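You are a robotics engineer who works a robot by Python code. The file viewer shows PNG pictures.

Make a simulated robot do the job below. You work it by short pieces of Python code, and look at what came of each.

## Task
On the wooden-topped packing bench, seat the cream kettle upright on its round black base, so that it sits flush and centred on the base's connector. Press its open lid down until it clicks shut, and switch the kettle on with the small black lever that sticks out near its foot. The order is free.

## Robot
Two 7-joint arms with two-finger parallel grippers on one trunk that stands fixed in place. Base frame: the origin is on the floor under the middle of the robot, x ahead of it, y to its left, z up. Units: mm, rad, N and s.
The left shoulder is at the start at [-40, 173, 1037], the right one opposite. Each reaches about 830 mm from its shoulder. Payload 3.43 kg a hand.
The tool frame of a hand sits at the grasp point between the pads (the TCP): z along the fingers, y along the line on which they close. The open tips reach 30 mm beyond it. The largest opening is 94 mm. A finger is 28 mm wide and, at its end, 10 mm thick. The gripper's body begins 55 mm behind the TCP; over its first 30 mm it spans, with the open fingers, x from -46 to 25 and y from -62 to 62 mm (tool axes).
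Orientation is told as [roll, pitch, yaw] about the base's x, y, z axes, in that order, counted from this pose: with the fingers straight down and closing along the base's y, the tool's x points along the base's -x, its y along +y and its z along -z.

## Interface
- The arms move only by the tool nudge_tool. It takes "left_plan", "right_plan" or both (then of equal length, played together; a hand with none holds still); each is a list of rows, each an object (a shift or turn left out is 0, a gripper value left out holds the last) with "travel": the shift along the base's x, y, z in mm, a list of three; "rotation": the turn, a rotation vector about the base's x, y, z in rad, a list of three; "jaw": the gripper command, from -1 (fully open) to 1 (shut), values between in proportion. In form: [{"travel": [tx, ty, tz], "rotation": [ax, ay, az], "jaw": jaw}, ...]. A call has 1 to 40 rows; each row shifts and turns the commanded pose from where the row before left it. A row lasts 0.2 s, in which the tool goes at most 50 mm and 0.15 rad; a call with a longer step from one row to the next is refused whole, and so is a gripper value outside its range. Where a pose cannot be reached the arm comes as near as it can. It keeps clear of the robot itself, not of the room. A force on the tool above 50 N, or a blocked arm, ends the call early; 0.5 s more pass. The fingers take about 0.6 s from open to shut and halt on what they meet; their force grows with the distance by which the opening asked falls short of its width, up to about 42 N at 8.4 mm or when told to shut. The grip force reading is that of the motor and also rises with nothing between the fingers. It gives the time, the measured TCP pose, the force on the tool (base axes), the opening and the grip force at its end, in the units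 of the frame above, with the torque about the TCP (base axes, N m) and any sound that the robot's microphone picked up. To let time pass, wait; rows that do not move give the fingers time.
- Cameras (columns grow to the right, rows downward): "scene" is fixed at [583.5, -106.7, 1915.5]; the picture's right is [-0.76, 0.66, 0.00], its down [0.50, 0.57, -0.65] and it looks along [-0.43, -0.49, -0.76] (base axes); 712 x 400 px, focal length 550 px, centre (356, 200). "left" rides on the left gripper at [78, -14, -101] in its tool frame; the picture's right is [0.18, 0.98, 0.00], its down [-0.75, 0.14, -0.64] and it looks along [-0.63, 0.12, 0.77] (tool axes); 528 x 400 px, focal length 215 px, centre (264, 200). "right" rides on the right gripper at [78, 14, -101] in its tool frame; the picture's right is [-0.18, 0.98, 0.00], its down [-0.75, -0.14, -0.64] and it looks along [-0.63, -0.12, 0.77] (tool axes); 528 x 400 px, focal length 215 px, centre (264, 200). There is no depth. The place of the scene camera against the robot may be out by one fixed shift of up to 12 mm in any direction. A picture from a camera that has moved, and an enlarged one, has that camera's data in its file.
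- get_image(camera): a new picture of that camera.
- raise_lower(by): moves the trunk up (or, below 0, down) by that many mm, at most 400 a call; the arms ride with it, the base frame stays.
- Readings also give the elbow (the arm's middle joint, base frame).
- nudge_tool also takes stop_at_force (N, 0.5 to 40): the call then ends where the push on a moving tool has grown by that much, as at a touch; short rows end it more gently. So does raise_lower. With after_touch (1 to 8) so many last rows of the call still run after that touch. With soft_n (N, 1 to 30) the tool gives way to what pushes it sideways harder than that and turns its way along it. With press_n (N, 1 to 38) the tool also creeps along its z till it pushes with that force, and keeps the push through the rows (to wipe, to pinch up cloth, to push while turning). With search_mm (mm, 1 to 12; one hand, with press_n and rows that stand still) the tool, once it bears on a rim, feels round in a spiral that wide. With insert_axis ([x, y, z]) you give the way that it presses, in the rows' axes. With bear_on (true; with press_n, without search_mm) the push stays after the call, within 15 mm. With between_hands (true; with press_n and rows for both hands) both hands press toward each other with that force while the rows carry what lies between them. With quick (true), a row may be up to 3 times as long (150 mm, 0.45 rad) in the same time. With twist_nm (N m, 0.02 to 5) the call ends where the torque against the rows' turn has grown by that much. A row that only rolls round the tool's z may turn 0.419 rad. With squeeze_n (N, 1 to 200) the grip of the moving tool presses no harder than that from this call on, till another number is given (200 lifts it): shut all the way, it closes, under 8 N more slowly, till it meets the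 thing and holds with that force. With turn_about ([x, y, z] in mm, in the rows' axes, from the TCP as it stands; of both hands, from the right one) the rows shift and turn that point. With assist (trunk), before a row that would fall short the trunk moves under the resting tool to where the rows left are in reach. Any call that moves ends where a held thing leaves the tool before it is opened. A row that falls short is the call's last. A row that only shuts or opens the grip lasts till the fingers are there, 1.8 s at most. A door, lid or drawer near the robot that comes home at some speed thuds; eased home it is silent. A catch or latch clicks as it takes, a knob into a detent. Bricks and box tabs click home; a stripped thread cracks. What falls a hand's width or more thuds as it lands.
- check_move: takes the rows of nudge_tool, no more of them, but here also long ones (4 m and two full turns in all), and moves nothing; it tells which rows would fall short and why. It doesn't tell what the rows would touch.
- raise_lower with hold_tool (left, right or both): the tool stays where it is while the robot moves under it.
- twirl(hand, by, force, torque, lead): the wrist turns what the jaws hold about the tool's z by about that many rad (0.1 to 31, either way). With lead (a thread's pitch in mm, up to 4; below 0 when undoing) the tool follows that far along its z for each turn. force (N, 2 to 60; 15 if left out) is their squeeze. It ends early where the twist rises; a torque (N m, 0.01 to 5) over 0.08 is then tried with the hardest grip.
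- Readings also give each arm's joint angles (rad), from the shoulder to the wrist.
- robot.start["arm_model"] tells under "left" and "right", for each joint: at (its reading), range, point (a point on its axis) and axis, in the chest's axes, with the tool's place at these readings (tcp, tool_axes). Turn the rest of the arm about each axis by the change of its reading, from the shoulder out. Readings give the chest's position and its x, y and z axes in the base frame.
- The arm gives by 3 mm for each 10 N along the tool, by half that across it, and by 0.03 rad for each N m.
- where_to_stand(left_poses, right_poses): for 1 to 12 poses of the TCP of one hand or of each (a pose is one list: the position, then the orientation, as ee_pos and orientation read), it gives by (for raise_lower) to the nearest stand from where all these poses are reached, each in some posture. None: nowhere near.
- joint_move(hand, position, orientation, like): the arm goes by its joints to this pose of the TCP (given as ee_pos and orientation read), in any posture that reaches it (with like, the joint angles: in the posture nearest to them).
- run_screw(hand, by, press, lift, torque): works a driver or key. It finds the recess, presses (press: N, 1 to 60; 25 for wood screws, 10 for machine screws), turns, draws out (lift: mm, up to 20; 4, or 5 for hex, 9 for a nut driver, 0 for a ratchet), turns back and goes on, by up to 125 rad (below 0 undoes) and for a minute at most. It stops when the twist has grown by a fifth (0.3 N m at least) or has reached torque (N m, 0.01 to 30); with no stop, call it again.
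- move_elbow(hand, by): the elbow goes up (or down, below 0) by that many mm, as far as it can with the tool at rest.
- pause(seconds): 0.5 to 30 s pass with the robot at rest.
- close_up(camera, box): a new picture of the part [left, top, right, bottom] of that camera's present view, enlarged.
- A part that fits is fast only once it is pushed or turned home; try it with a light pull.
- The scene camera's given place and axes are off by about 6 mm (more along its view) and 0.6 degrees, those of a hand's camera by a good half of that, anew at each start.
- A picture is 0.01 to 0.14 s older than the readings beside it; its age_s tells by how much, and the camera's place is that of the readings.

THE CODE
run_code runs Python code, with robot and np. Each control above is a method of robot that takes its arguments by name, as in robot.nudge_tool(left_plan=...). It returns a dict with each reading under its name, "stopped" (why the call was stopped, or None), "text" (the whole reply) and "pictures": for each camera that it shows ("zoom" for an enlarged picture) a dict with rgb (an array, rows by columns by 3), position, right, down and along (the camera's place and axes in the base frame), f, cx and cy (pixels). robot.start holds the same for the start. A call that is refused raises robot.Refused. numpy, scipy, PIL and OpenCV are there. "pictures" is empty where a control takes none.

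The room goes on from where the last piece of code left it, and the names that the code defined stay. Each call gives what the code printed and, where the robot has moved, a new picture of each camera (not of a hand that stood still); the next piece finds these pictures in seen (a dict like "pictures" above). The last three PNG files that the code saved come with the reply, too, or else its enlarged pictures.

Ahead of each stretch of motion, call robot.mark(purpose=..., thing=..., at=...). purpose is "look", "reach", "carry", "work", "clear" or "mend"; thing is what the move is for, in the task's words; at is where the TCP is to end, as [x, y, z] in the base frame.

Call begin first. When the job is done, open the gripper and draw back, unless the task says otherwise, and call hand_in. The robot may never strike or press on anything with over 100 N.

Request:
begin()

```text
The code runs in /workdir/runs/start0.
t: 0.0
left_ee_pos: [295.8, -32.0, 1266.9]
left_orientation: [0.0, -0.001, 0.0]
left_wrist_force: [-0.6, 0.1, 0.1]
left_torque: [0.0, 0.0, -0.02]
left_grip_width: 94.0
left_grip_force: 0.0
left_joint angles: [-1.299, 0.527, -0.799, 0.927, 0.016, 1.923, 0.539]
left_elbow: [70.3, 104.6, 1335.9]
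right_ee_pos: [45.7, -432.0, 1265.5]
right_orientation: [0.0, 0.001, 0.0]
right_wrist_force: [-0.2, 0.2, -0.3]
right_torque: [0.0, 0.0, 0.0]
right_grip_width: 93.8
right_grip_force: 0.1
right_joint angles: [1.136, -0.494, -0.012, 1.442, -0.049, 1.829, -1.187]
right_elbow: [-58.5, -174.0, 1359.1]
trunk travel left (down, up): [-311.0, 25.0]
chest position: [-69.8, 0.3, 1041.2]
chest axes: [[0.9941, 0.0, -0.1088], [0.0, 1.0, 0.0], [0.1088, 0.0, 0.9941]]
at 0 s; pictures: scene, right, left
```

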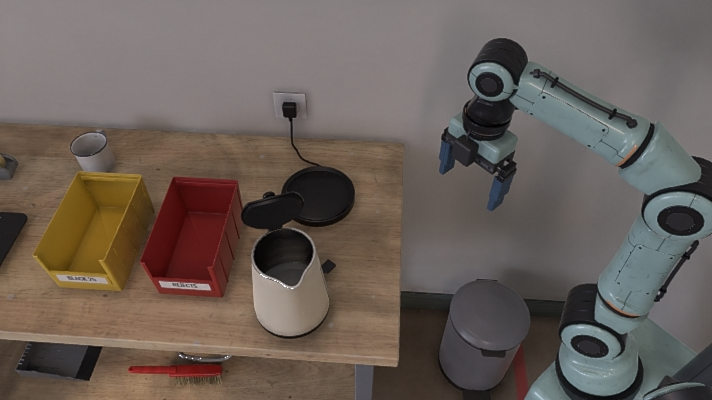

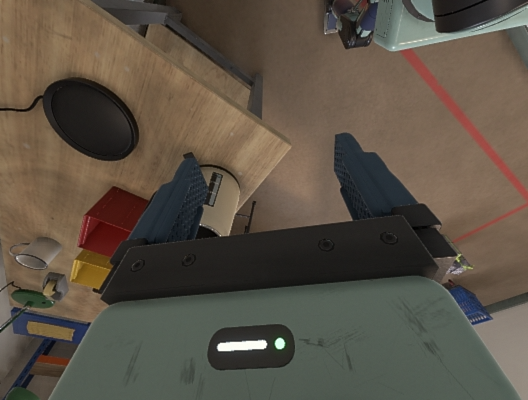

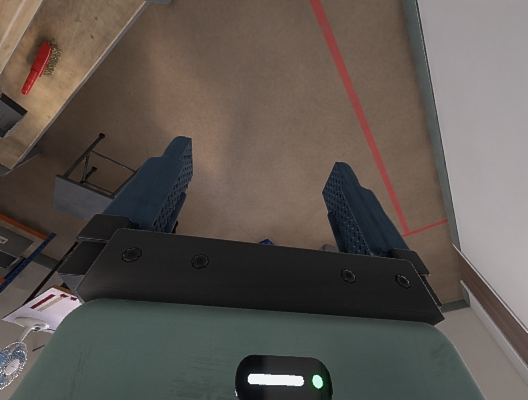

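```python
from PIL import Image
import os
S=robot.start
print(S.keys())
for k,v in S['pictures'].items():
    print(k,{a:(np.round(b,4).tolist() if a!='rgb' else b.shape) for a,b in v.items()})
print(S['arm_model'])
z1=robot.close_up(camera='scene',box=[220,150,380,350])
print(z1['text'])
z2=robot.close_up(camera='right',box=[130,120,270,260])
z3=robot.close_up(camera='right',box=[20,55,160,185])
for z in (z1,z2,z3):
    print({a:(np.round(b,4).tolist() if a!='rgb' else b.shape) for a,b in z['pictures']['zoom'].items()})
```

```text
dict_keys(['stopped', 'text', 't', 'left_ee_pos', 'left_orientation', 'left_wrist_force', 'left_torque', 'left_grip_width', 'left_grip_force', 'left_joint angles', 'left_elbow', 'right_ee_pos', 'right_orientation', 'right_wrist_force', 'right_torque', 'right_grip_width', 'right_grip_force', 'right_joint angles', 'right_elbow', 'trunk travel left (down, up)', 'chest position', 'chest axes', 'pictures', 'arm_model'])
scene {'position': [583.5, -106.7, 1915.5], 'right': [-0.7555, 0.6551, 0.0], 'down': [0.4976, 0.5738, -0.6505], 'along': [-0.4262, -0.4915, -0.7595], 'f': 549.5, 'cx': 356.0, 'cy': 200.0, 'age_s': 0.137, 'rgb': (400, 712, 3)}
right {'position': [-32.1, -416.4, 1368.4], 'right': [0.1845, 0.9828, -0.0013], 'down': [0.7541, -0.1407, 0.6415], 'along': [0.6303, -0.1193, -0.7671], 'f': 214.8, 'cx': 264.0, 'cy': 200.0, 'age_s': 0.124, 'rgb': (400, 528, 3)}
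left {'position': [217.6, -47.0, 1367.4], 'right': [-0.184, 0.983, 0.0005], 'down': [0.7531, 0.1406, 0.6427], 'along': [0.6317, 0.1187, -0.7661], 'f': 214.8, 'cx': 264.0, 'cy': 200.0, 'age_s': 0.108, 'rgb': (400, 528, 3)}
{'left': {'at': [-1.29887, 0.52691, -0.80023, 0.92642, 0.01588, 1.92265, 0.53983], 'range': [[-2.25147, 2.25147], [-1.46608, 2.05949], [-2.56563, 2.56563], [0.03491, 2.56563], [-2.86234, 2.86234], [-2.00713, 2.00713], [-3.00197, 3.00197]], 'point': [[30.0, 119.2, -148.5], [30.0, 173.4, 0.0], [43.1, 158.1, 94.6], [103.8, 105.1, 308.4], [162.1, 65.0, 381.3], [316.5, -32.6, 468.5], [324.1, -32.6, 398.9]], 'axis': [[0.0, 0.3429, 0.9394], [0.9633, 0.2522, -0.0921], [-0.135, 0.1586, -0.9781], [0.5044, 0.8606, 0.07], [-0.7629, 0.4822, -0.4307], [0.5108, 0.8579, 0.0556], [-0.109, 0.0005, 0.9941]], 'slides': [False, False, False, False, False, False, False], 'tcp': [338.8, -32.7, 264.7], 'tool_axes': [[-0.9941, -0.0002, -0.109], [-0.0002, 1.0, -0.0005], [0.109, -0.0005, -0.9941]]}, 'right': {'at': [1.13551, -0.49428, -0.01239, 1.44234, -0.04835, 1.82928, -1.1877], 'range': [[-2.25147, 2.25147], [-1.46608, 2.05949], [-2.56563, 2.56563], [0.03491, 2.56563], [-2.86234, 2.86234], [-2.00713, 2.00713], [-3.00197, 3.00197]], 'point': [[30.0, -119.2, -148.5], [30.0, -173.4, 0.0], [10.6, -163.6, 94.3], [-21.7, -173.0, 320.2], [1.1, -250.7, 381.7], [68.2, -432.1, 441.1], [75.8, -432.1, 371.5]], 'axis': [[0.0, 0.3429, -0.9394], [0.9067, 0.3962, 0.1446], [-0.2001, 0.1022, 0.9744], [0.9113, 0.3848, 0.1467], [0.3313, -0.8967, 0.2936], [0.922, 0.3738, 0.101], [0.1089, -0.0001, -0.9941]], 'slides': [False, False, False, False, False, False, False], 'tcp': [90.5, -432.1, 237.3], 'tool_axes': [[-0.9941, 0.0001, -0.1089], [0.0001, 1.0, -0.0001], [0.1089, -0.0001, -0.9941]]}}
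2.00 times; it has an f, cx and cy of its own
{'position': [583.5, -106.7, 1915.5], 'right': [-0.7555, 0.6551, 0.0], 'down': [0.4976, 0.5738, -0.6505], 'along': [-0.4262, -0.4915, -0.7595], 'f': 1099.0, 'cx': 468.0, 'cy': 100.0, 'age_s': 0.137, 'rgb': (400, 712, 3)}
{'position': [-32.1, -416.4, 1368.4], 'right': [0.1845, 0.9828, -0.0013], 'down': [0.7541, -0.1407, 0.6415], 'along': [0.6303, -0.1193, -0.7671], 'f': 613.8, 'cx': 446.9, 'cy': 228.6, 'age_s': 0.124, 'rgb': (400, 528, 3)}
{'position': [-32.1, -416.4, 1368.4], 'right': [0.1845, 0.9828, -0.0013], 'down': [0.7541, -0.1407, 0.6415], 'along': [0.6303, -0.1193, -0.7671], 'f': 661.0, 'cx': 799.4, 'cy': 446.2, 'age_s': 0.124, 'rgb': (400, 528, 3)}
at 0 s; pictures: 002_zoom.png, 003_zoom.png, 004_zoom.png
```

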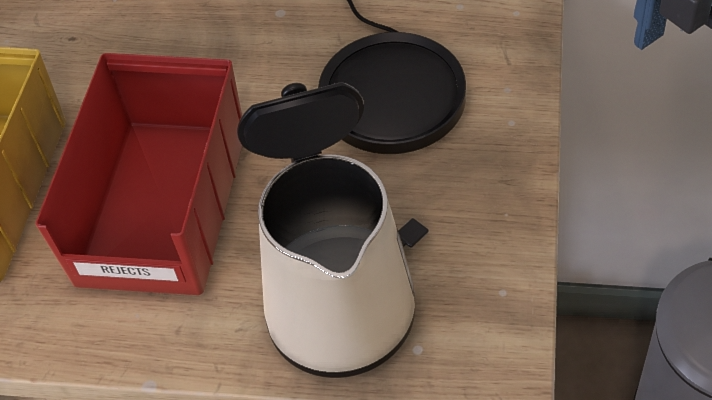

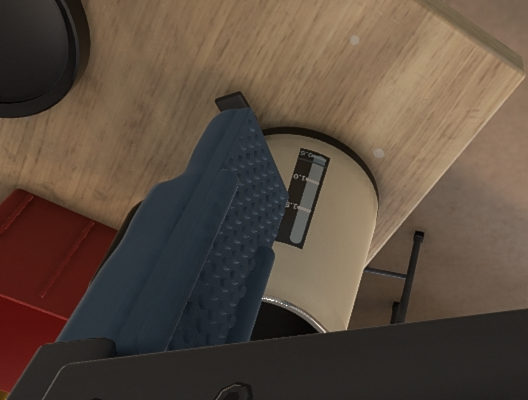

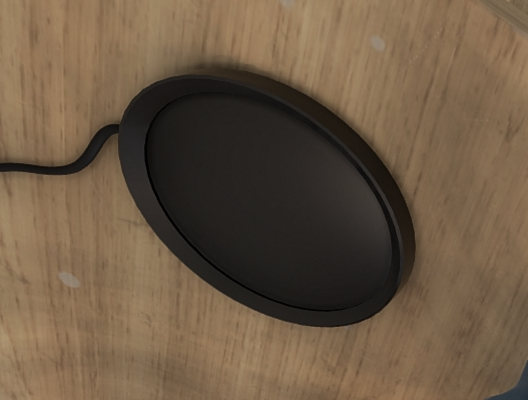

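```python
def zoom(cam,box,name=None,gain=None):
    z=robot.close_up(camera=cam,box=box)['pictures']['zoom']
    if name:
        a=z['rgb'].astype(float)
        if gain: a=255*(a/255)**gain
        im=Image.fromarray(a.clip(0,255).astype(np.uint8))
        im=im.resize((im.width*2,im.height*2),Image.LANCZOS); im.save(name)
    return z
zs1=zoom('scene',[235,180,345,260],'a.png',0.6)
zs2=zoom('scene',[235,245,345,345],'b.png',0.6)
zs3=zoom('scene',[265,160,375,230],'c.png',0.6)
for z in (zs1,zs2,zs3): print(z['f'],z['cx'],z['cy'])
```

```text
2747.5 686.0 100.0
2198.0 620.0 -180.0
3140.0 561.7 228.6
at 0 s; pictures: a.png, b.png, c.png
```

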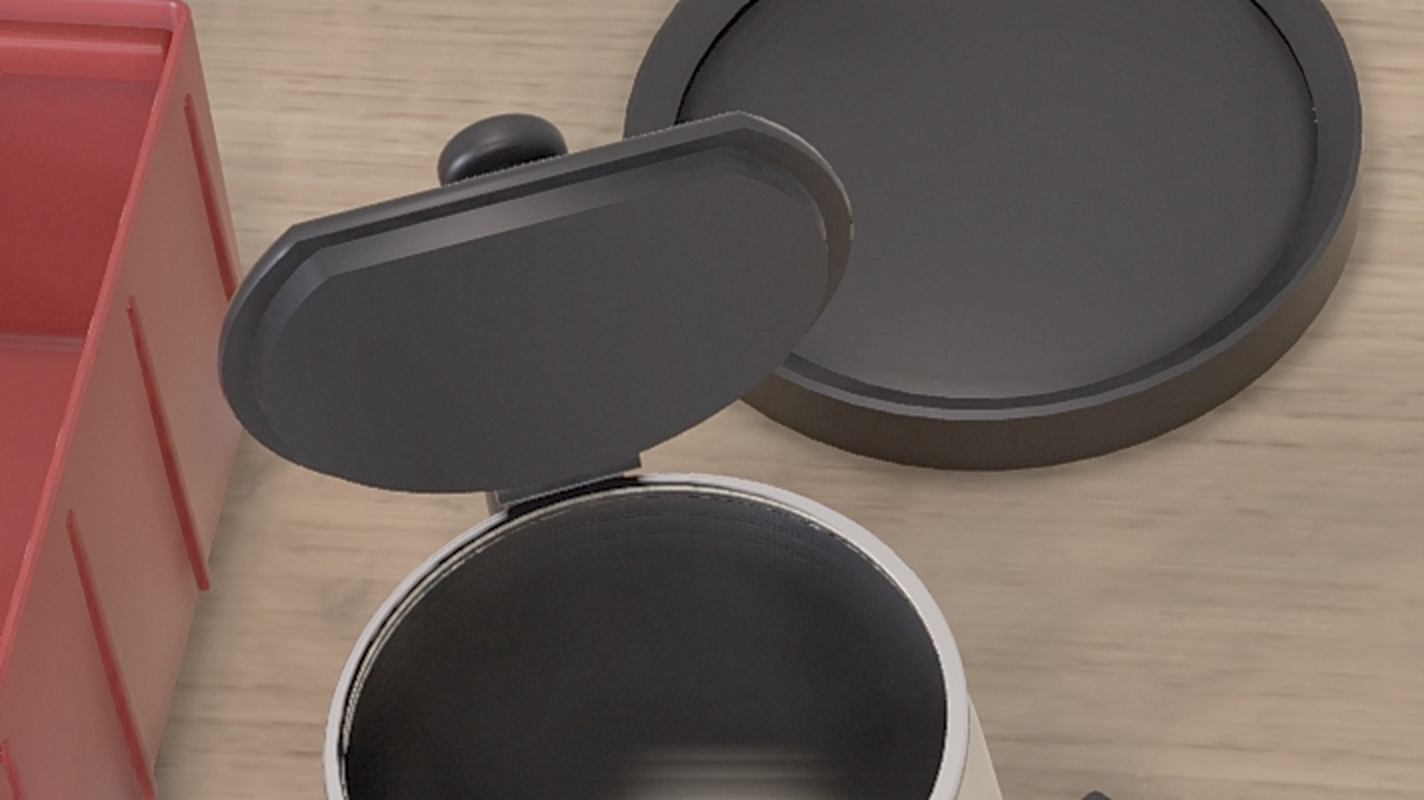

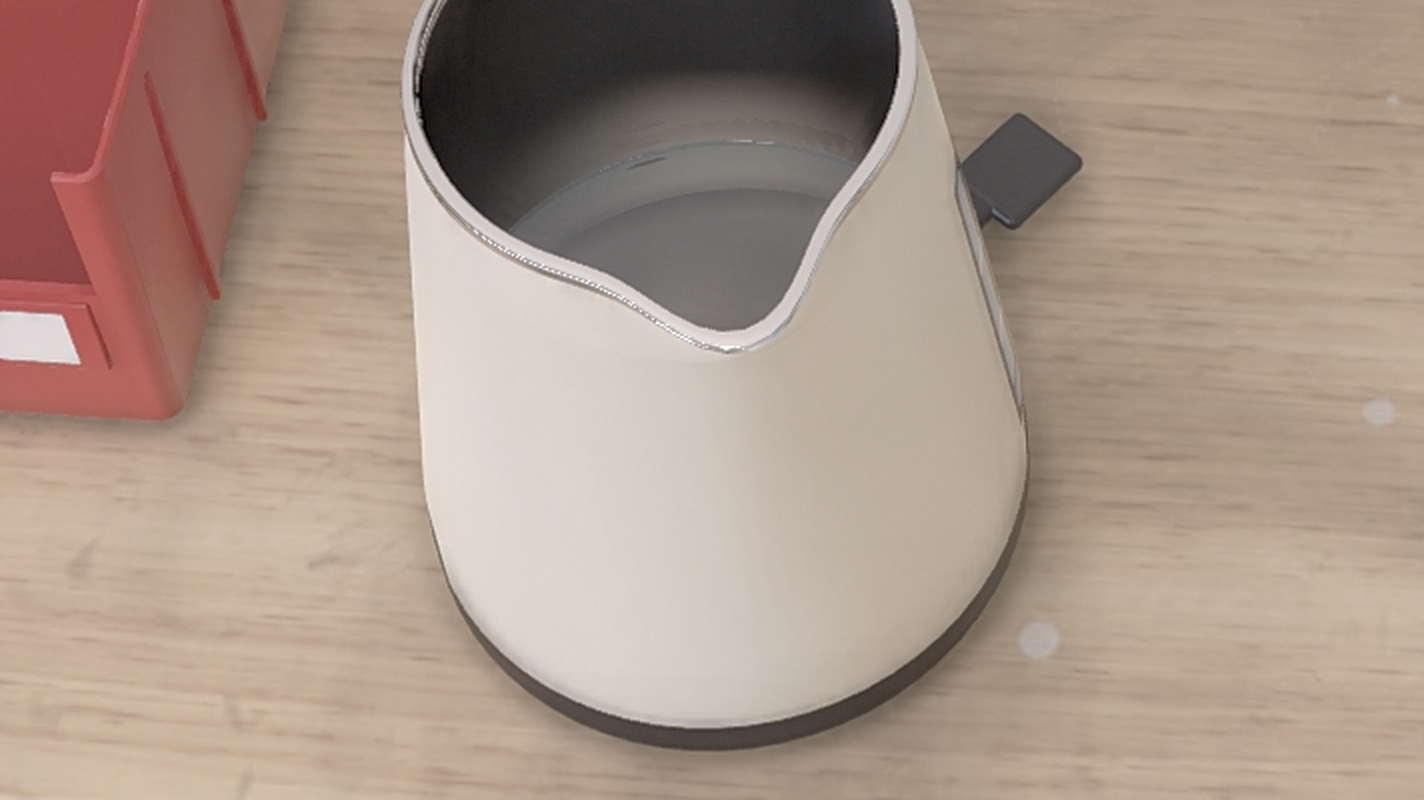

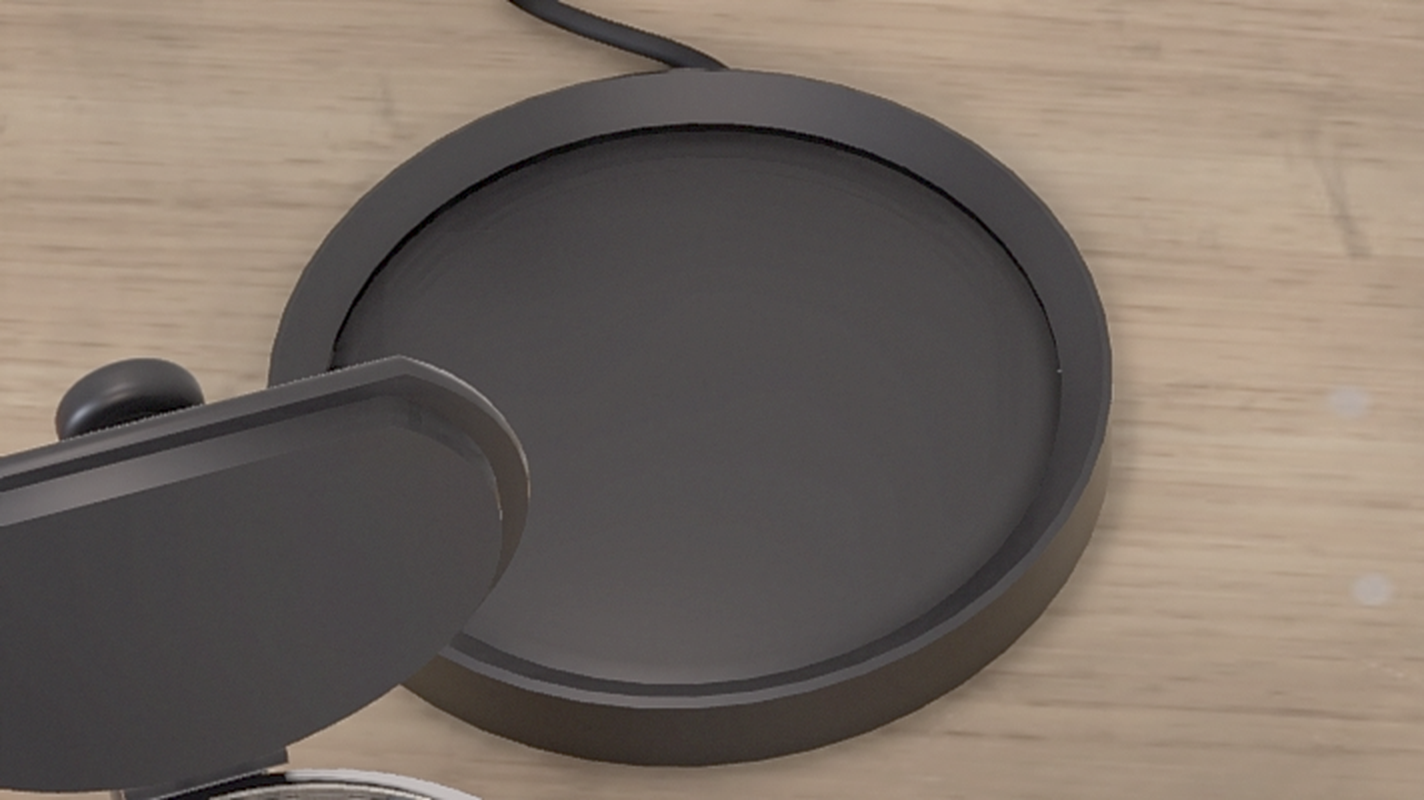

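```python
def ray(c,u,v):
    d=np.array(c['along'])+np.array(c['right'])*(u-c['cx'])/c['f']+np.array(c['down'])*(v-c['cy'])/c['f']
    return np.array(c['position'],float),d/np.linalg.norm(d)
def tri(*obs):
    A=np.zeros((3,3));b=np.zeros(3);rs=[ray(*o) for o in obs]
    for p,d in rs:
        M=np.eye(3)-np.outer(d,d);A+=M;b+=M@p
    x=np.linalg.solve(A,b)
    return x.round(1),[round(float(np.linalg.norm(np.cross(x-p,d))),1) for p,d in rs]
def onz(c,u,v,z):
    p,d=ray(c,u,v);return p+d*(z-p[2])/d[2]
def proj(c,P):
    q=np.atleast_2d(P)-np.array(c['position']);w=q@np.array(c['along'])
    return np.stack([c['cx']+c['f']*(q@np.array(c['right']))/w,c['cy']+c['f']*(q@np.array(c['down']))/w],-1)
Z1,Z2,Z3=[z['pictures']['zoom'] for z in (z1,z2,z3)]
sc0=S['pictures']['scene'];r0=S['pictures']['right']
print('spot1',tri((zs2,1038/2,640/2),(Z2,378.5,153.5)))
print('spot2',tri((zs2,1378/2,412/2),(Z2,355,40)))
print('spot3',tri((zs3,1371/2,590/2),(Z3,377,43)))
print('spot4',tri((zs3,1349/2,402/2),(Z3,287,2)))
print('corner',tri((sc0,398,361),(r0,291,145)))
print('lever',tri((zs2,1018/2,113/2),(Z2,215,98)),tri((zs2,1084/2,160/2),(Z2,240,92)))
zr1=zoom('right',[100,130,250,260],'a.png',0.6)
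zr2=zoom('right',[170,140,250,200],'b.png',0.7)
zs4=zoom('scene',[230,180,345,345],'c.png',0.6)
```

```text
spot1 (array([ 266.8, -544.1,  884.3]), [6.5, 6.5])
spot2 (array([ 155.8, -535.1,  886.4]), [7.2, 7.2])
spot3 (array([  -9.7, -703.6,  882.1]), [8.0, 8.0])
spot4 (array([ -40.4, -745. ,  883. ]), [8.1, 8.1])
corner (array([ 212.6, -400.1,  877.9]), [5.3, 5.3])
lever (array([ 176.2, -662.7,  902.8]), [7.9, 7.9]) (array([ 173.4, -637.6,  906.2]), [7.4, 7.4])
at 0 s; pictures: a.png, b.png, c.png
```

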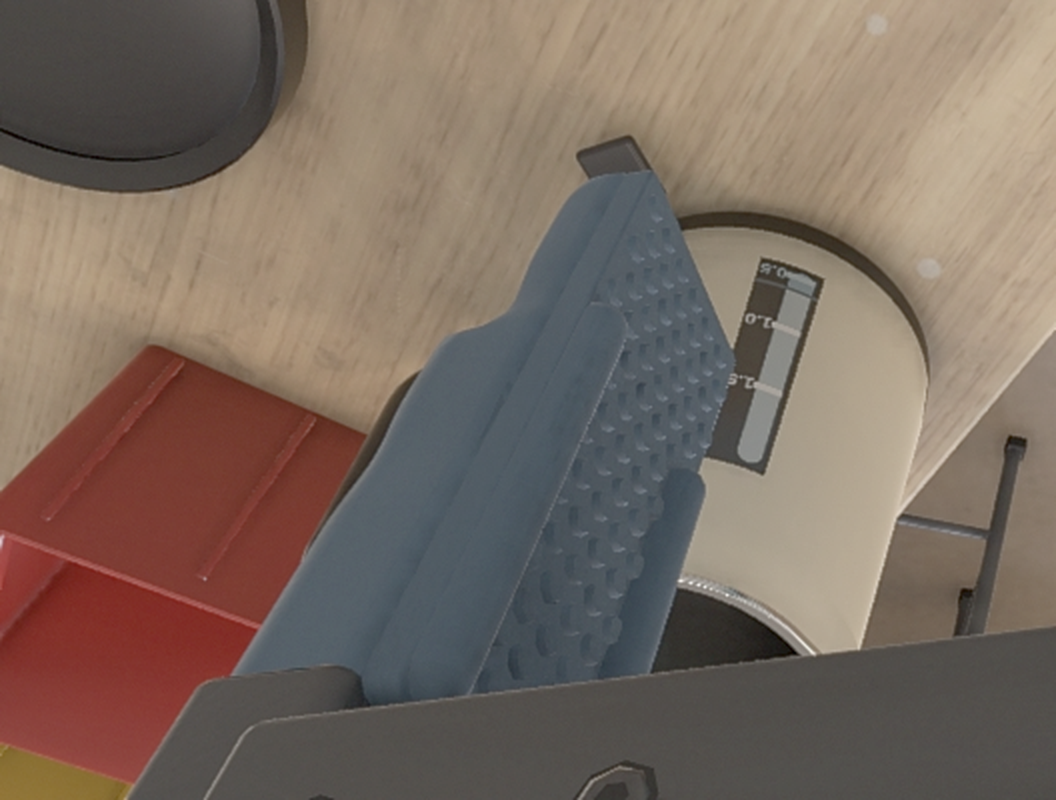

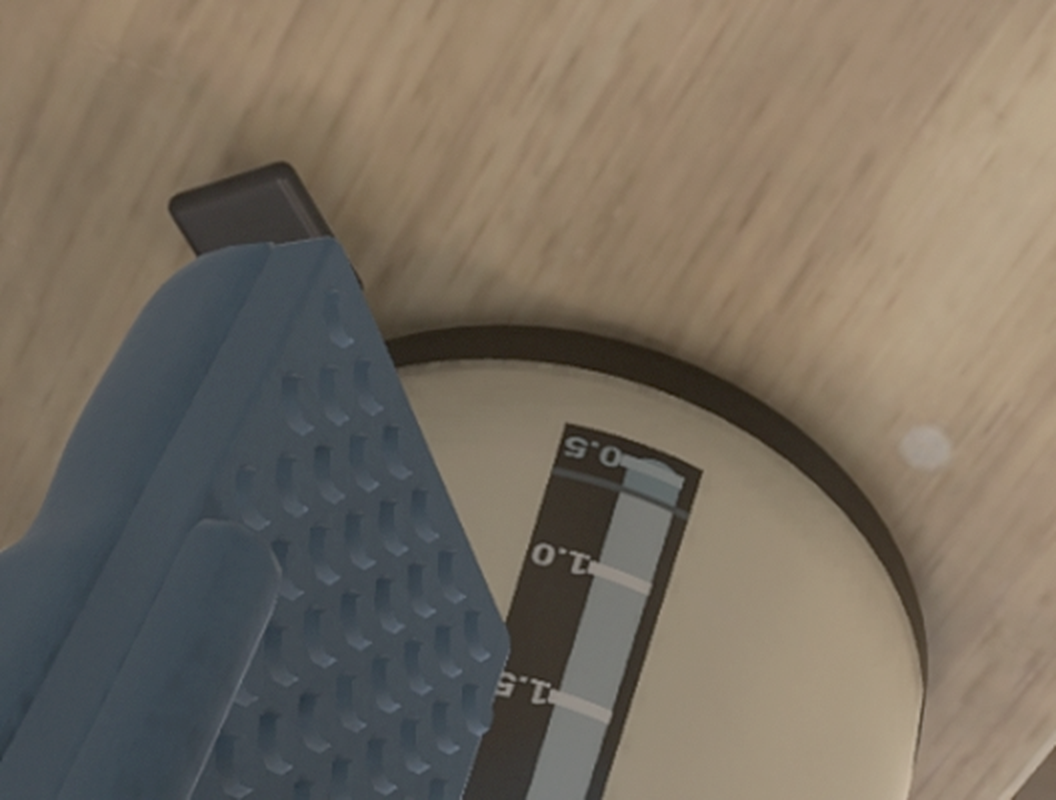

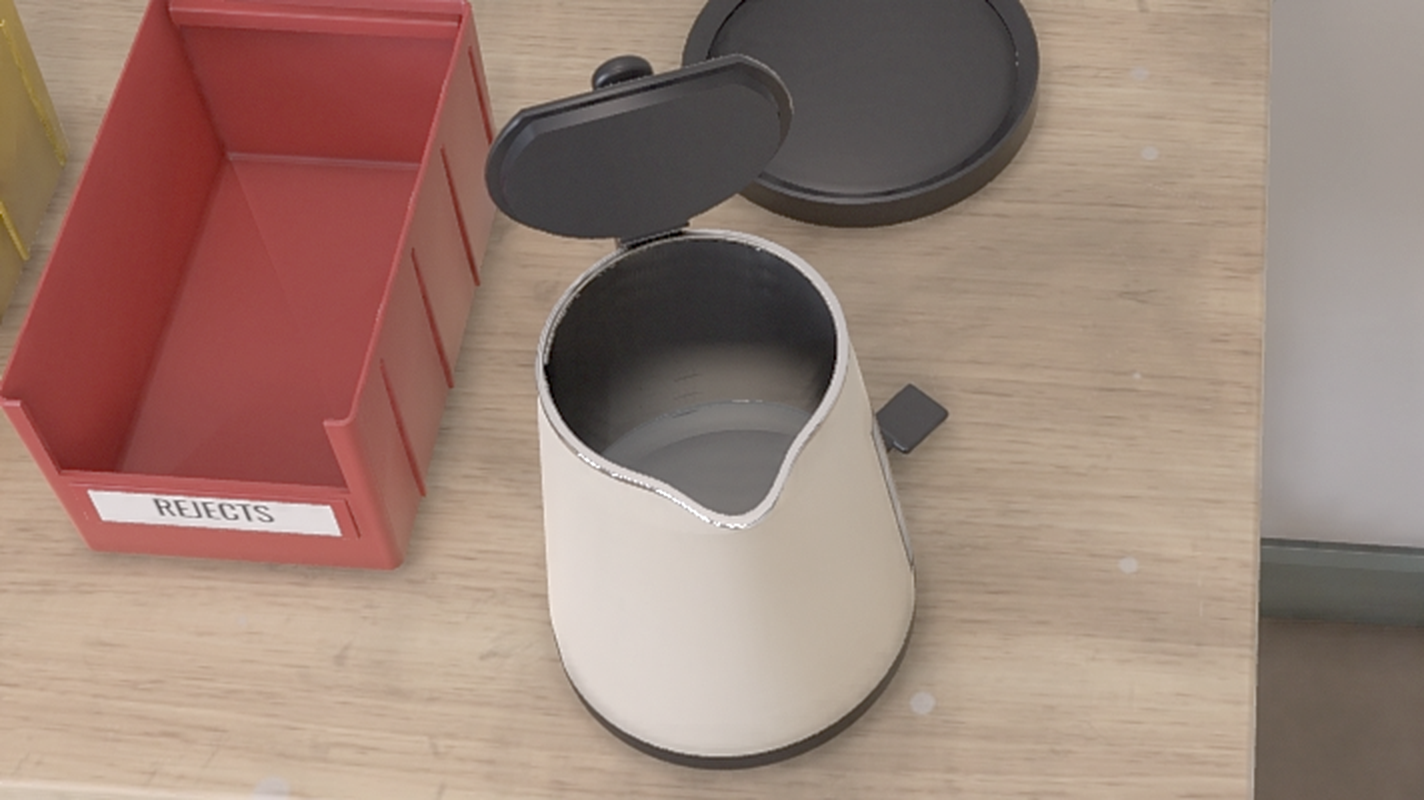

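```python
from scipy.optimize import least_squares
from scipy.spatial.transform import Rotation as Rot
def circ(P):
    P=np.array(P)[:,:2];A=np.c_[2*P,np.ones(len(P))];s=np.linalg.lstsq(A,(P**2).sum(1),rcond=None)[0]
    r=np.sqrt(s[2]+s[0]**2+s[1]**2);return s[:2].round(1),round(r,1),np.round(np.linalg.norm(P-s[:2],axis=1)-r,1)
base_s=[(270,370),(310,262),(400,172),(520,105),(690,68),(850,85),(980,142),(1075,240),(1112,370),(1085,490),(1000,600),(860,680),(700,708),(560,697),(450,660)]
base_r=[(119,140),(125,107),(150,83),(195,74),(260,89),(330,133),(380,193),(400,255),(392,298),(350,323),(300,323),(230,298),(170,248),(132,190)]
for z in (895,900,905,910):
    print(z,circ([onz(zs3,u/2,v/2,z) for u,v in base_s])[:2],circ([onz(Z3,u,v,z) for u,v in base_r])[:2])
foot=[(460,610),(520,680),(600,728),(710,750),(820,733),(910,685),(985,605),(1022,520)]
print('foot',circ([onz(zs2,u/2,v/2,882) for u,v in foot]))
foot_r=[(390,340),(450,328),(520,324),(620,336),(720,375),(820,455),(890,550),(925,640)]
print('foot r',circ([onz(zr2,u/2,v/2,882) for u,v in foot_r]))
rim=[(537,365),(553,310),(590,268),(700,229),(770,245),(825,288),(848,350),(835,400),(545,410),(570,447)]
for z in (1040,1060,1070,1080,1090,1100):
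    print(z,circ([onz(zs4,u/2,v/2,z) for u,v in rim])[:2],onz(zs4,733/2,528/2,z).round(0),onz(zs4,622/2,248/2,z).round(0),onz(zs4,688/2,230/2,z).round(0))
for n,(u,v) in dict(corner=(398,361),back=(404,144),back2=(0,123),front2=(0,331),binfr=(222,297),).items(): print(n,onz(sc0,u,v,882).round(0))
print(tri((sc0,238,181),(r0,85,214)))
```

```text
895 (array([  65.9, -845.8]), np.float64(91.8)) (array([  72.4, -827.9]), np.float64(90.2))
900 (array([  68.4, -842.1]), np.float64(91.3)) (array([  71.3, -823.6]), np.float64(89.2))
905 (array([  71. , -838.5]), np.float64(90.9)) (array([  70.2, -819.2]), np.float64(88.3))
910 (array([  73.5, -834.9]), np.float64(90.4)) (array([  69.1, -814.9]), np.float64(87.3))
foot (array([ 297.7, -641.9]), np.float64(78.1), array([ 0.5, -0.5, -0.4,  0.2,  0.5,  0. , -0.3,  0. ]))
foot r (array([ 297.8, -626.9]), np.float64(76.9), array([-0.3, -0.3,  0.1,  0.9,  0.7, -1.1, -1. ,  1. ]))
1040 (array([ 287.1, -663.5]), np.float64(61.9)) [ 323. -588. 1040.] [ 278. -725. 1040.] [ 251. -715. 1040.]
1060 (array([ 293.9, -650.8]), np.float64(60.5)) [ 329. -577. 1060.] [ 285. -711. 1060.] [ 259. -701. 1060.]
1070 (array([ 297.2, -644.4]), np.float64(59.8)) [ 332. -571. 1070.] [ 288. -704. 1070.] [ 263. -694. 1070.]
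1080 (array([ 300.6, -638.1]), np.float64(59.1)) [ 335. -566. 1080.] [ 292. -697. 1080.] [ 267. -687. 1080.]
1090 (array([ 304. , -631.7]), np.float64(58.4)) [ 338. -560. 1090.] [ 295. -690. 1090.] [ 270. -680. 1090.]
1100 (array([ 307.4, -625.3]), np.float64(57.7)) [ 341. -555. 1100.] [ 299. -683. 1100.] [ 274. -673. 1100.]
corner [ 216. -404.  882.]
back [-226. -841.  882.]
back2 [  573. -1647.   882.]
front2 [ 789. -987.  882.]
binfr [ 401. -757.  882.]
(array([ 237.3, -909.1,  999.4]), [6.3, 6.3])
at 0 s; pictures: none, as the robot has not moved
```

```python
def onplane(c,u,v,P0,n):
    p,d=ray(c,u,v);return p+d*((np.array(P0)-p)@n)/(d@n)
az=np.radians(-112);h=np.array([np.cos(az),np.sin(az),0]);n=np.array([-h[1],h[0],0])
K=np.array([298,-627,882.])
for u,v in [(418,372),(395,395),(370,435),(340,490),(305,550)]:
    P=onplane(zr1,u/2,v/2,K,n);print(((P-K)@h).round(0),P[2].round(0)-882)
Ks=np.array([297.7,-642,882.])
for nm,(u,v) in dict(hinge=(655,238),lidtop=(630,80),knob=(620,70),spout=(733,528)).items():
    P=onplane(zs4,u/2,v/2,Ks,n);print(nm,((P-Ks)@h).round(0),P[2].round(0)-882)
for s in (-60,60):
    print(proj(zr1,K+h*60+n*s+[0,0,250])*2, proj(zs4,Ks+h*60+n*s+[0,0,250])*2)
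for r,z in [(60,190),(90,180),(110,170),(120,100),(110,50)]:
    print(r,z,(proj(zr1,K+h*r+[0,0,z])*2).round(0),(proj(zs4,Ks+h*r+[0,0,z])*2).round(0))
zoom('scene',[255,215,295,240],'a.png',0.5);zoom('right',[120,180,170,235],'b.png',0.5);
```

```text
133.0 45.0
136.0 62.0
136.0 87.0
134.0 119.0
133.0 150.0
hinge 70.0 178.0
lidtop 56.0 291.0
knob 87.0 262.0
spout -33.0 115.0
[[385.47342984 690.98474342]] [[791.99564409 103.22897906]]
[[432.31146935 915.02154049]] [[484.50526646 181.83443752]]
60 190 [[479. 662.]] [[657. 238.]]
90 180 [[399. 628.]] [[643. 198.]]
110 170 [[350. 599.]] [[635. 177.]]
120 100 [[399. 463.]] [[648. 260.]]
110 50 [[471. 388.]] [[666. 344.]]
at 0 s; pictures: a.png, b.png
```

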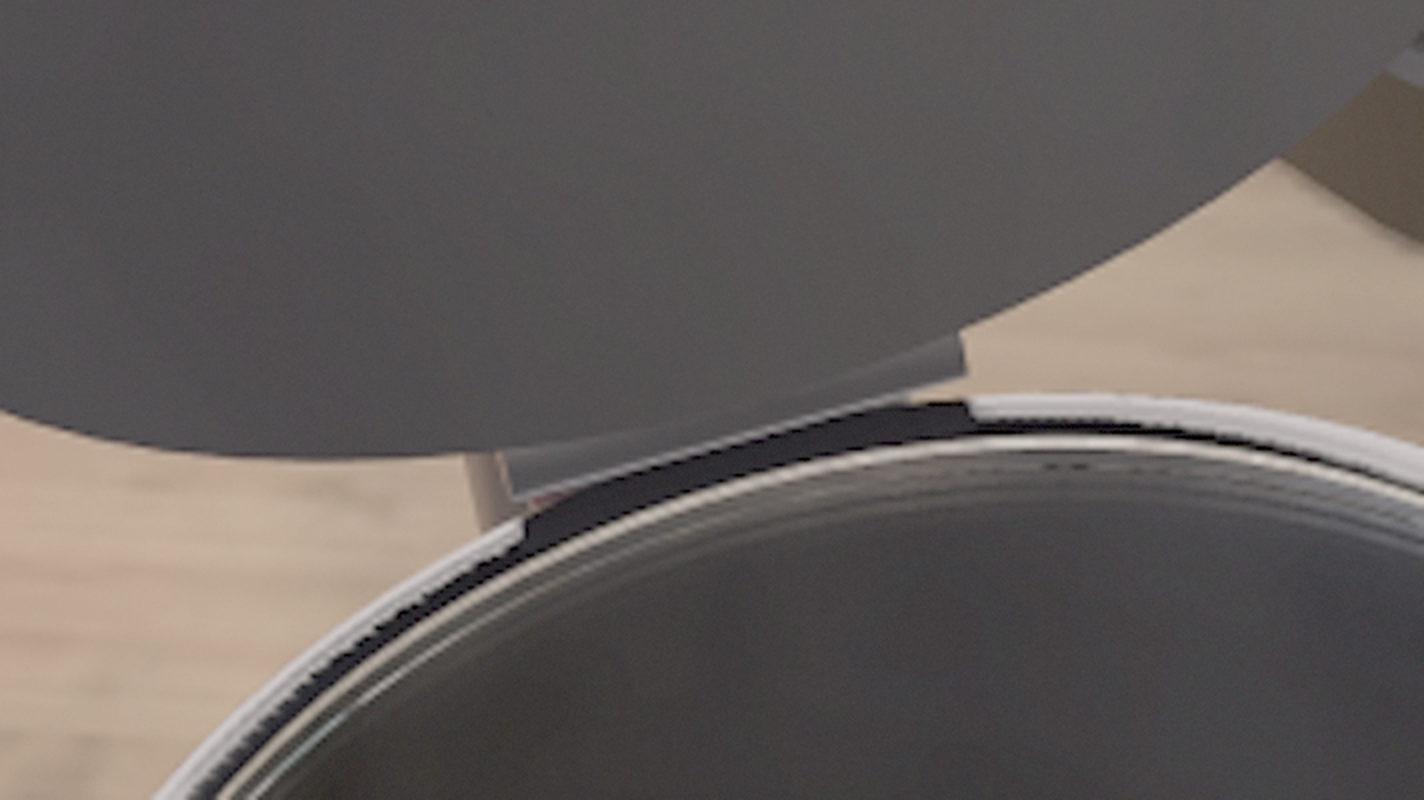

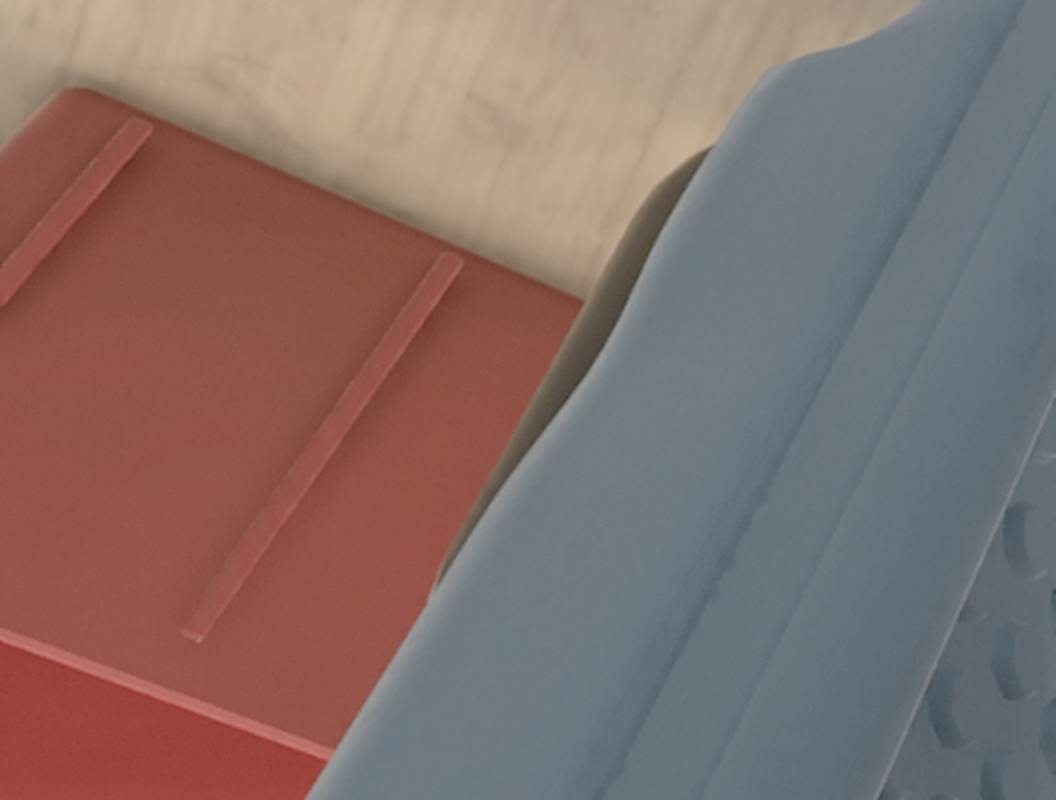

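```python
zg=zoom('scene',[420,90,540,215],'a.png',0.6)
R0=np.diag([-1.,1,-1])
def Rof(o): return Rot.from_euler('xyz',o).as_matrix()@R0
def oof(R): return Rot.from_matrix(R@R0).as_euler('xyz')
def side(azd,pitchd):
    # fingers toward azimuth azd, pitchd below level, camera underneath
    return Rof([0,-np.radians(90-pitchd),np.radians(azd)])
st=S
def pose(s=None):
    s=s or st
    return np.array(s['right_ee_pos'],float),Rof(s['right_orientation'])
def longrows(wps,s=None):
    p,R=pose(s);rows=[]
    for P,Rn in wps:
        rows.append(dict(travel=(np.array(P)-p).tolist(),rotation=Rot.from_matrix(Rn@R.T).as_rotvec().tolist()));p=np.array(P,float);R=Rn
    return rows
def dirv(a): return np.array([np.cos(np.radians(a)),np.sin(np.radians(a)),0])
G=K+h*124+[0,0,100];B=np.array([72,-822,882.])
for pit in (25,35,45):
    Rg=side(-22,pit)
    for ha in (-150,-170):
        Rp=side(ha+90,pit);Pp=B+dirv(ha)*124+[0,0,120]
        r=robot.check_move(right_plan=longrows([(G-Rg[:,2]*150,Rg),(G,Rg),(G+[0,0,60],Rg),(Pp+[0,0,40],Rp),(Pp,Rp)]))
        print(pit,ha,r['text'])
```

```text
25 -150 every row is in reach
25 -170 every row is in reach
35 -150 every row is in reach
35 -170 every row is in reach
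45 -150 every row is in reach
45 -170 every row is in reach
at 0 s; pictures: scene, a.png
```

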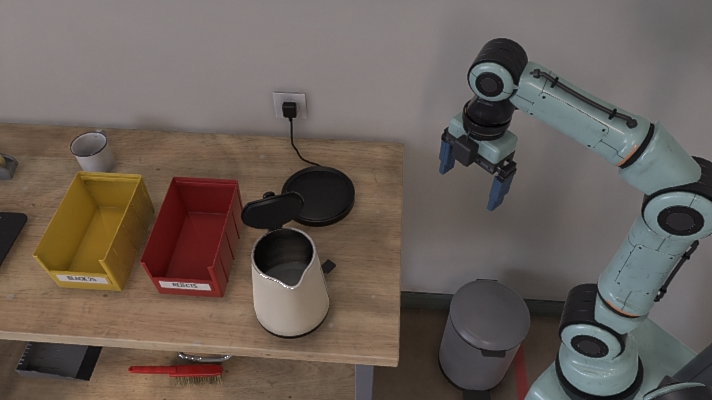

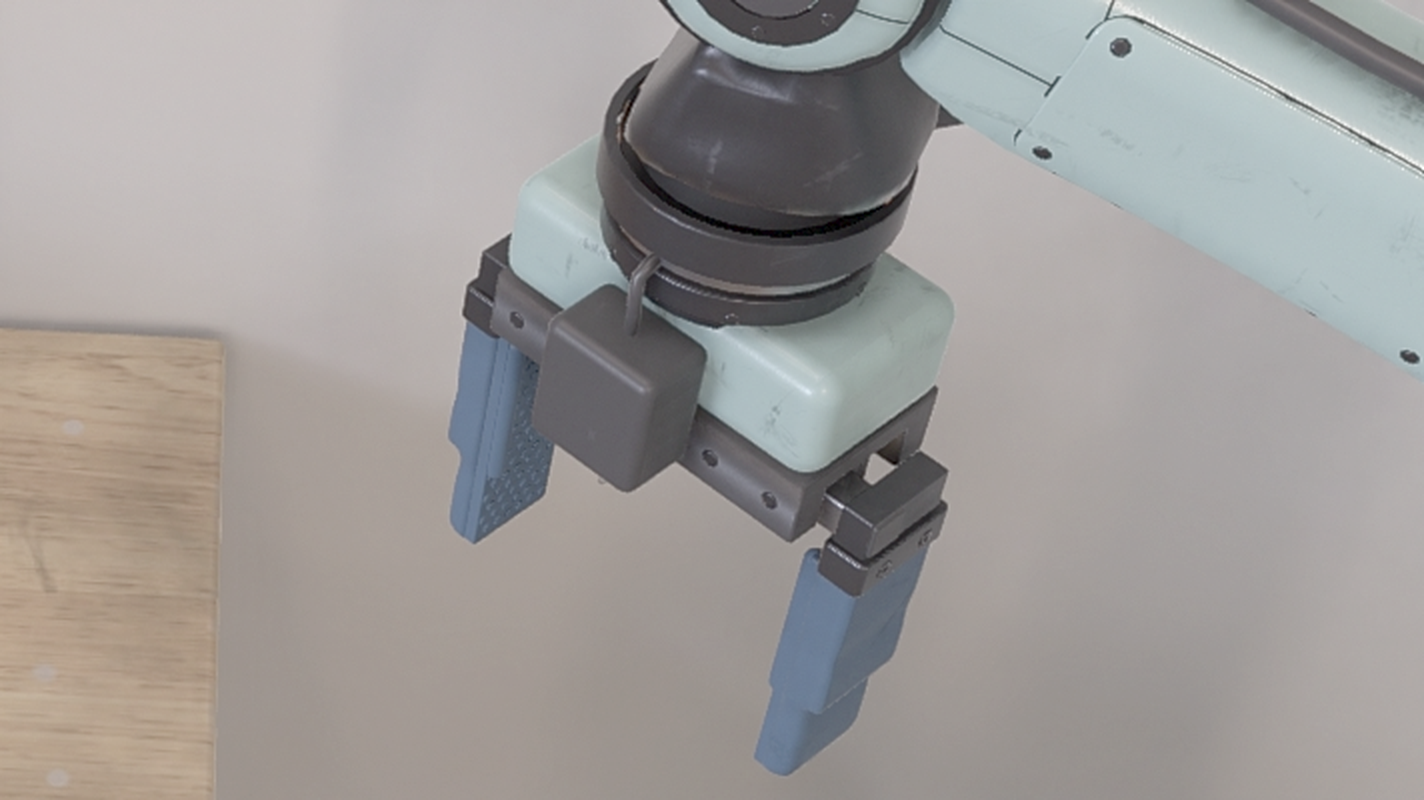

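```python
def ease(n):
    t=np.linspace(0,1,n+1);return t*t*(3-2*t)
def rows_to(P,Rn,jaw=None,vmax=40,wmax=0.12,nmin=2,start=None):
    p,R=start or pose();d=np.array(P,float)-p;w=Rot.from_matrix(Rn@R.T).as_rotvec()
    n=int(max(nmin,np.ceil(1.5*np.linalg.norm(d)/vmax),np.ceil(1.5*np.linalg.norm(w)/wmax)))
    rows=[]
    for f in np.diff(ease(n)):
        r=dict(travel=(d*f).tolist(),rotation=(w*f).tolist())
        if jaw is not None: r['jaw']=float(jaw)
        rows.append(r)
    return rows
def go(rows,**kw):
    global st
    st=robot.nudge_tool(right_plan=rows,**kw)
    print('\n'.join(l for l in st['text'].split('\n') if not l.startswith('left')));return st
Rg=side(-22,35);P1=G-Rg[:,2]*160
robot.mark(purpose='reach',thing='cream kettle (handle)',at=P1.round(0).tolist())
go(rows_to(P1,Rg));
```

```text
t: 3.2
right_ee_pos: [129.5, -693.1, 1075.3]
right_orientation: [0.004, -0.962, -0.39]
right_wrist_force: [-0.9, 0.4, -0.9]
right_torque: [0.01, -0.01, -0.06]
right_grip_width: 93.8
right_grip_force: 0.0
right_joint angles: [0.998, 0.155, -0.663, 1.604, 1.346, 1.136, -1.88]
right_elbow: [13.2, -353.9, 1303.9]
right joints allow a turn about the tool's z of: [4.887, -1.047]
trunk travel left (down, up): [-311.0, 25.0]
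chest position: [-69.8, 0.3, 1041.2]
chest axes: [[0.9941, 0.0, -0.1087], [0.0, 1.0, 0.0], [0.1087, 0.0, 0.9941]]
at 3 s; pictures: scene, right
```

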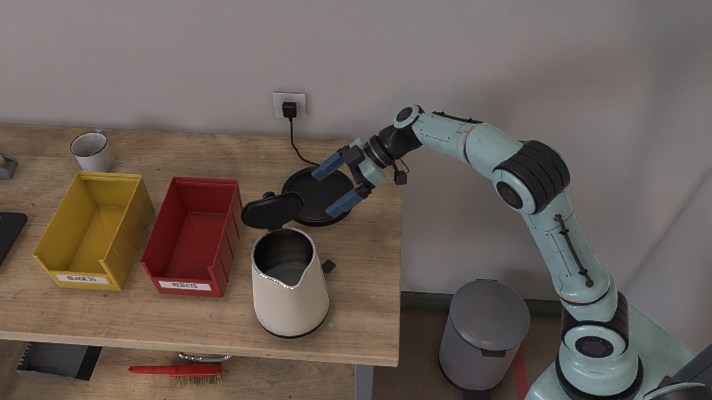

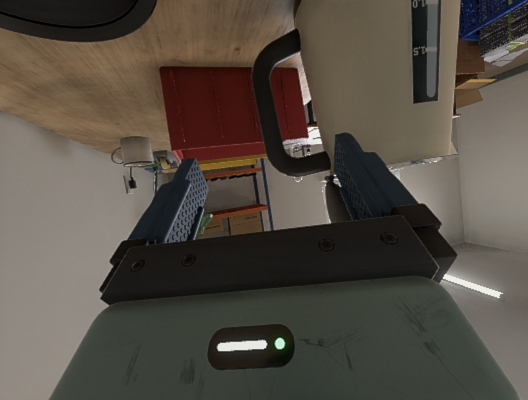

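```python
r1=seen['right'];sc1=seen['scene'];st1=st
print({a:b for a,b in r1.items() if a!='rgb'})
h1=zoom('right',[200,20,400,190],'a.png',0.55)
h2=zoom('right',[290,0,490,200],'b.png',0.6)
h3=zoom('scene',[295,135,395,230],'c.png',0.6)
```

```text
{'position': array([  16.8, -630.7, 1069.4]), 'right': array([0.4676, 0.8707, 0.1529]), 'down': array([-0.1424, -0.0965,  0.9852]), 'along': array([ 0.8724, -0.4823,  0.0788]), 'f': 214.8, 'cx': 264.0, 'cy': 200.0, 'age_s': 0.126}
at 3 s; pictures: a.png, b.png, c.png
```

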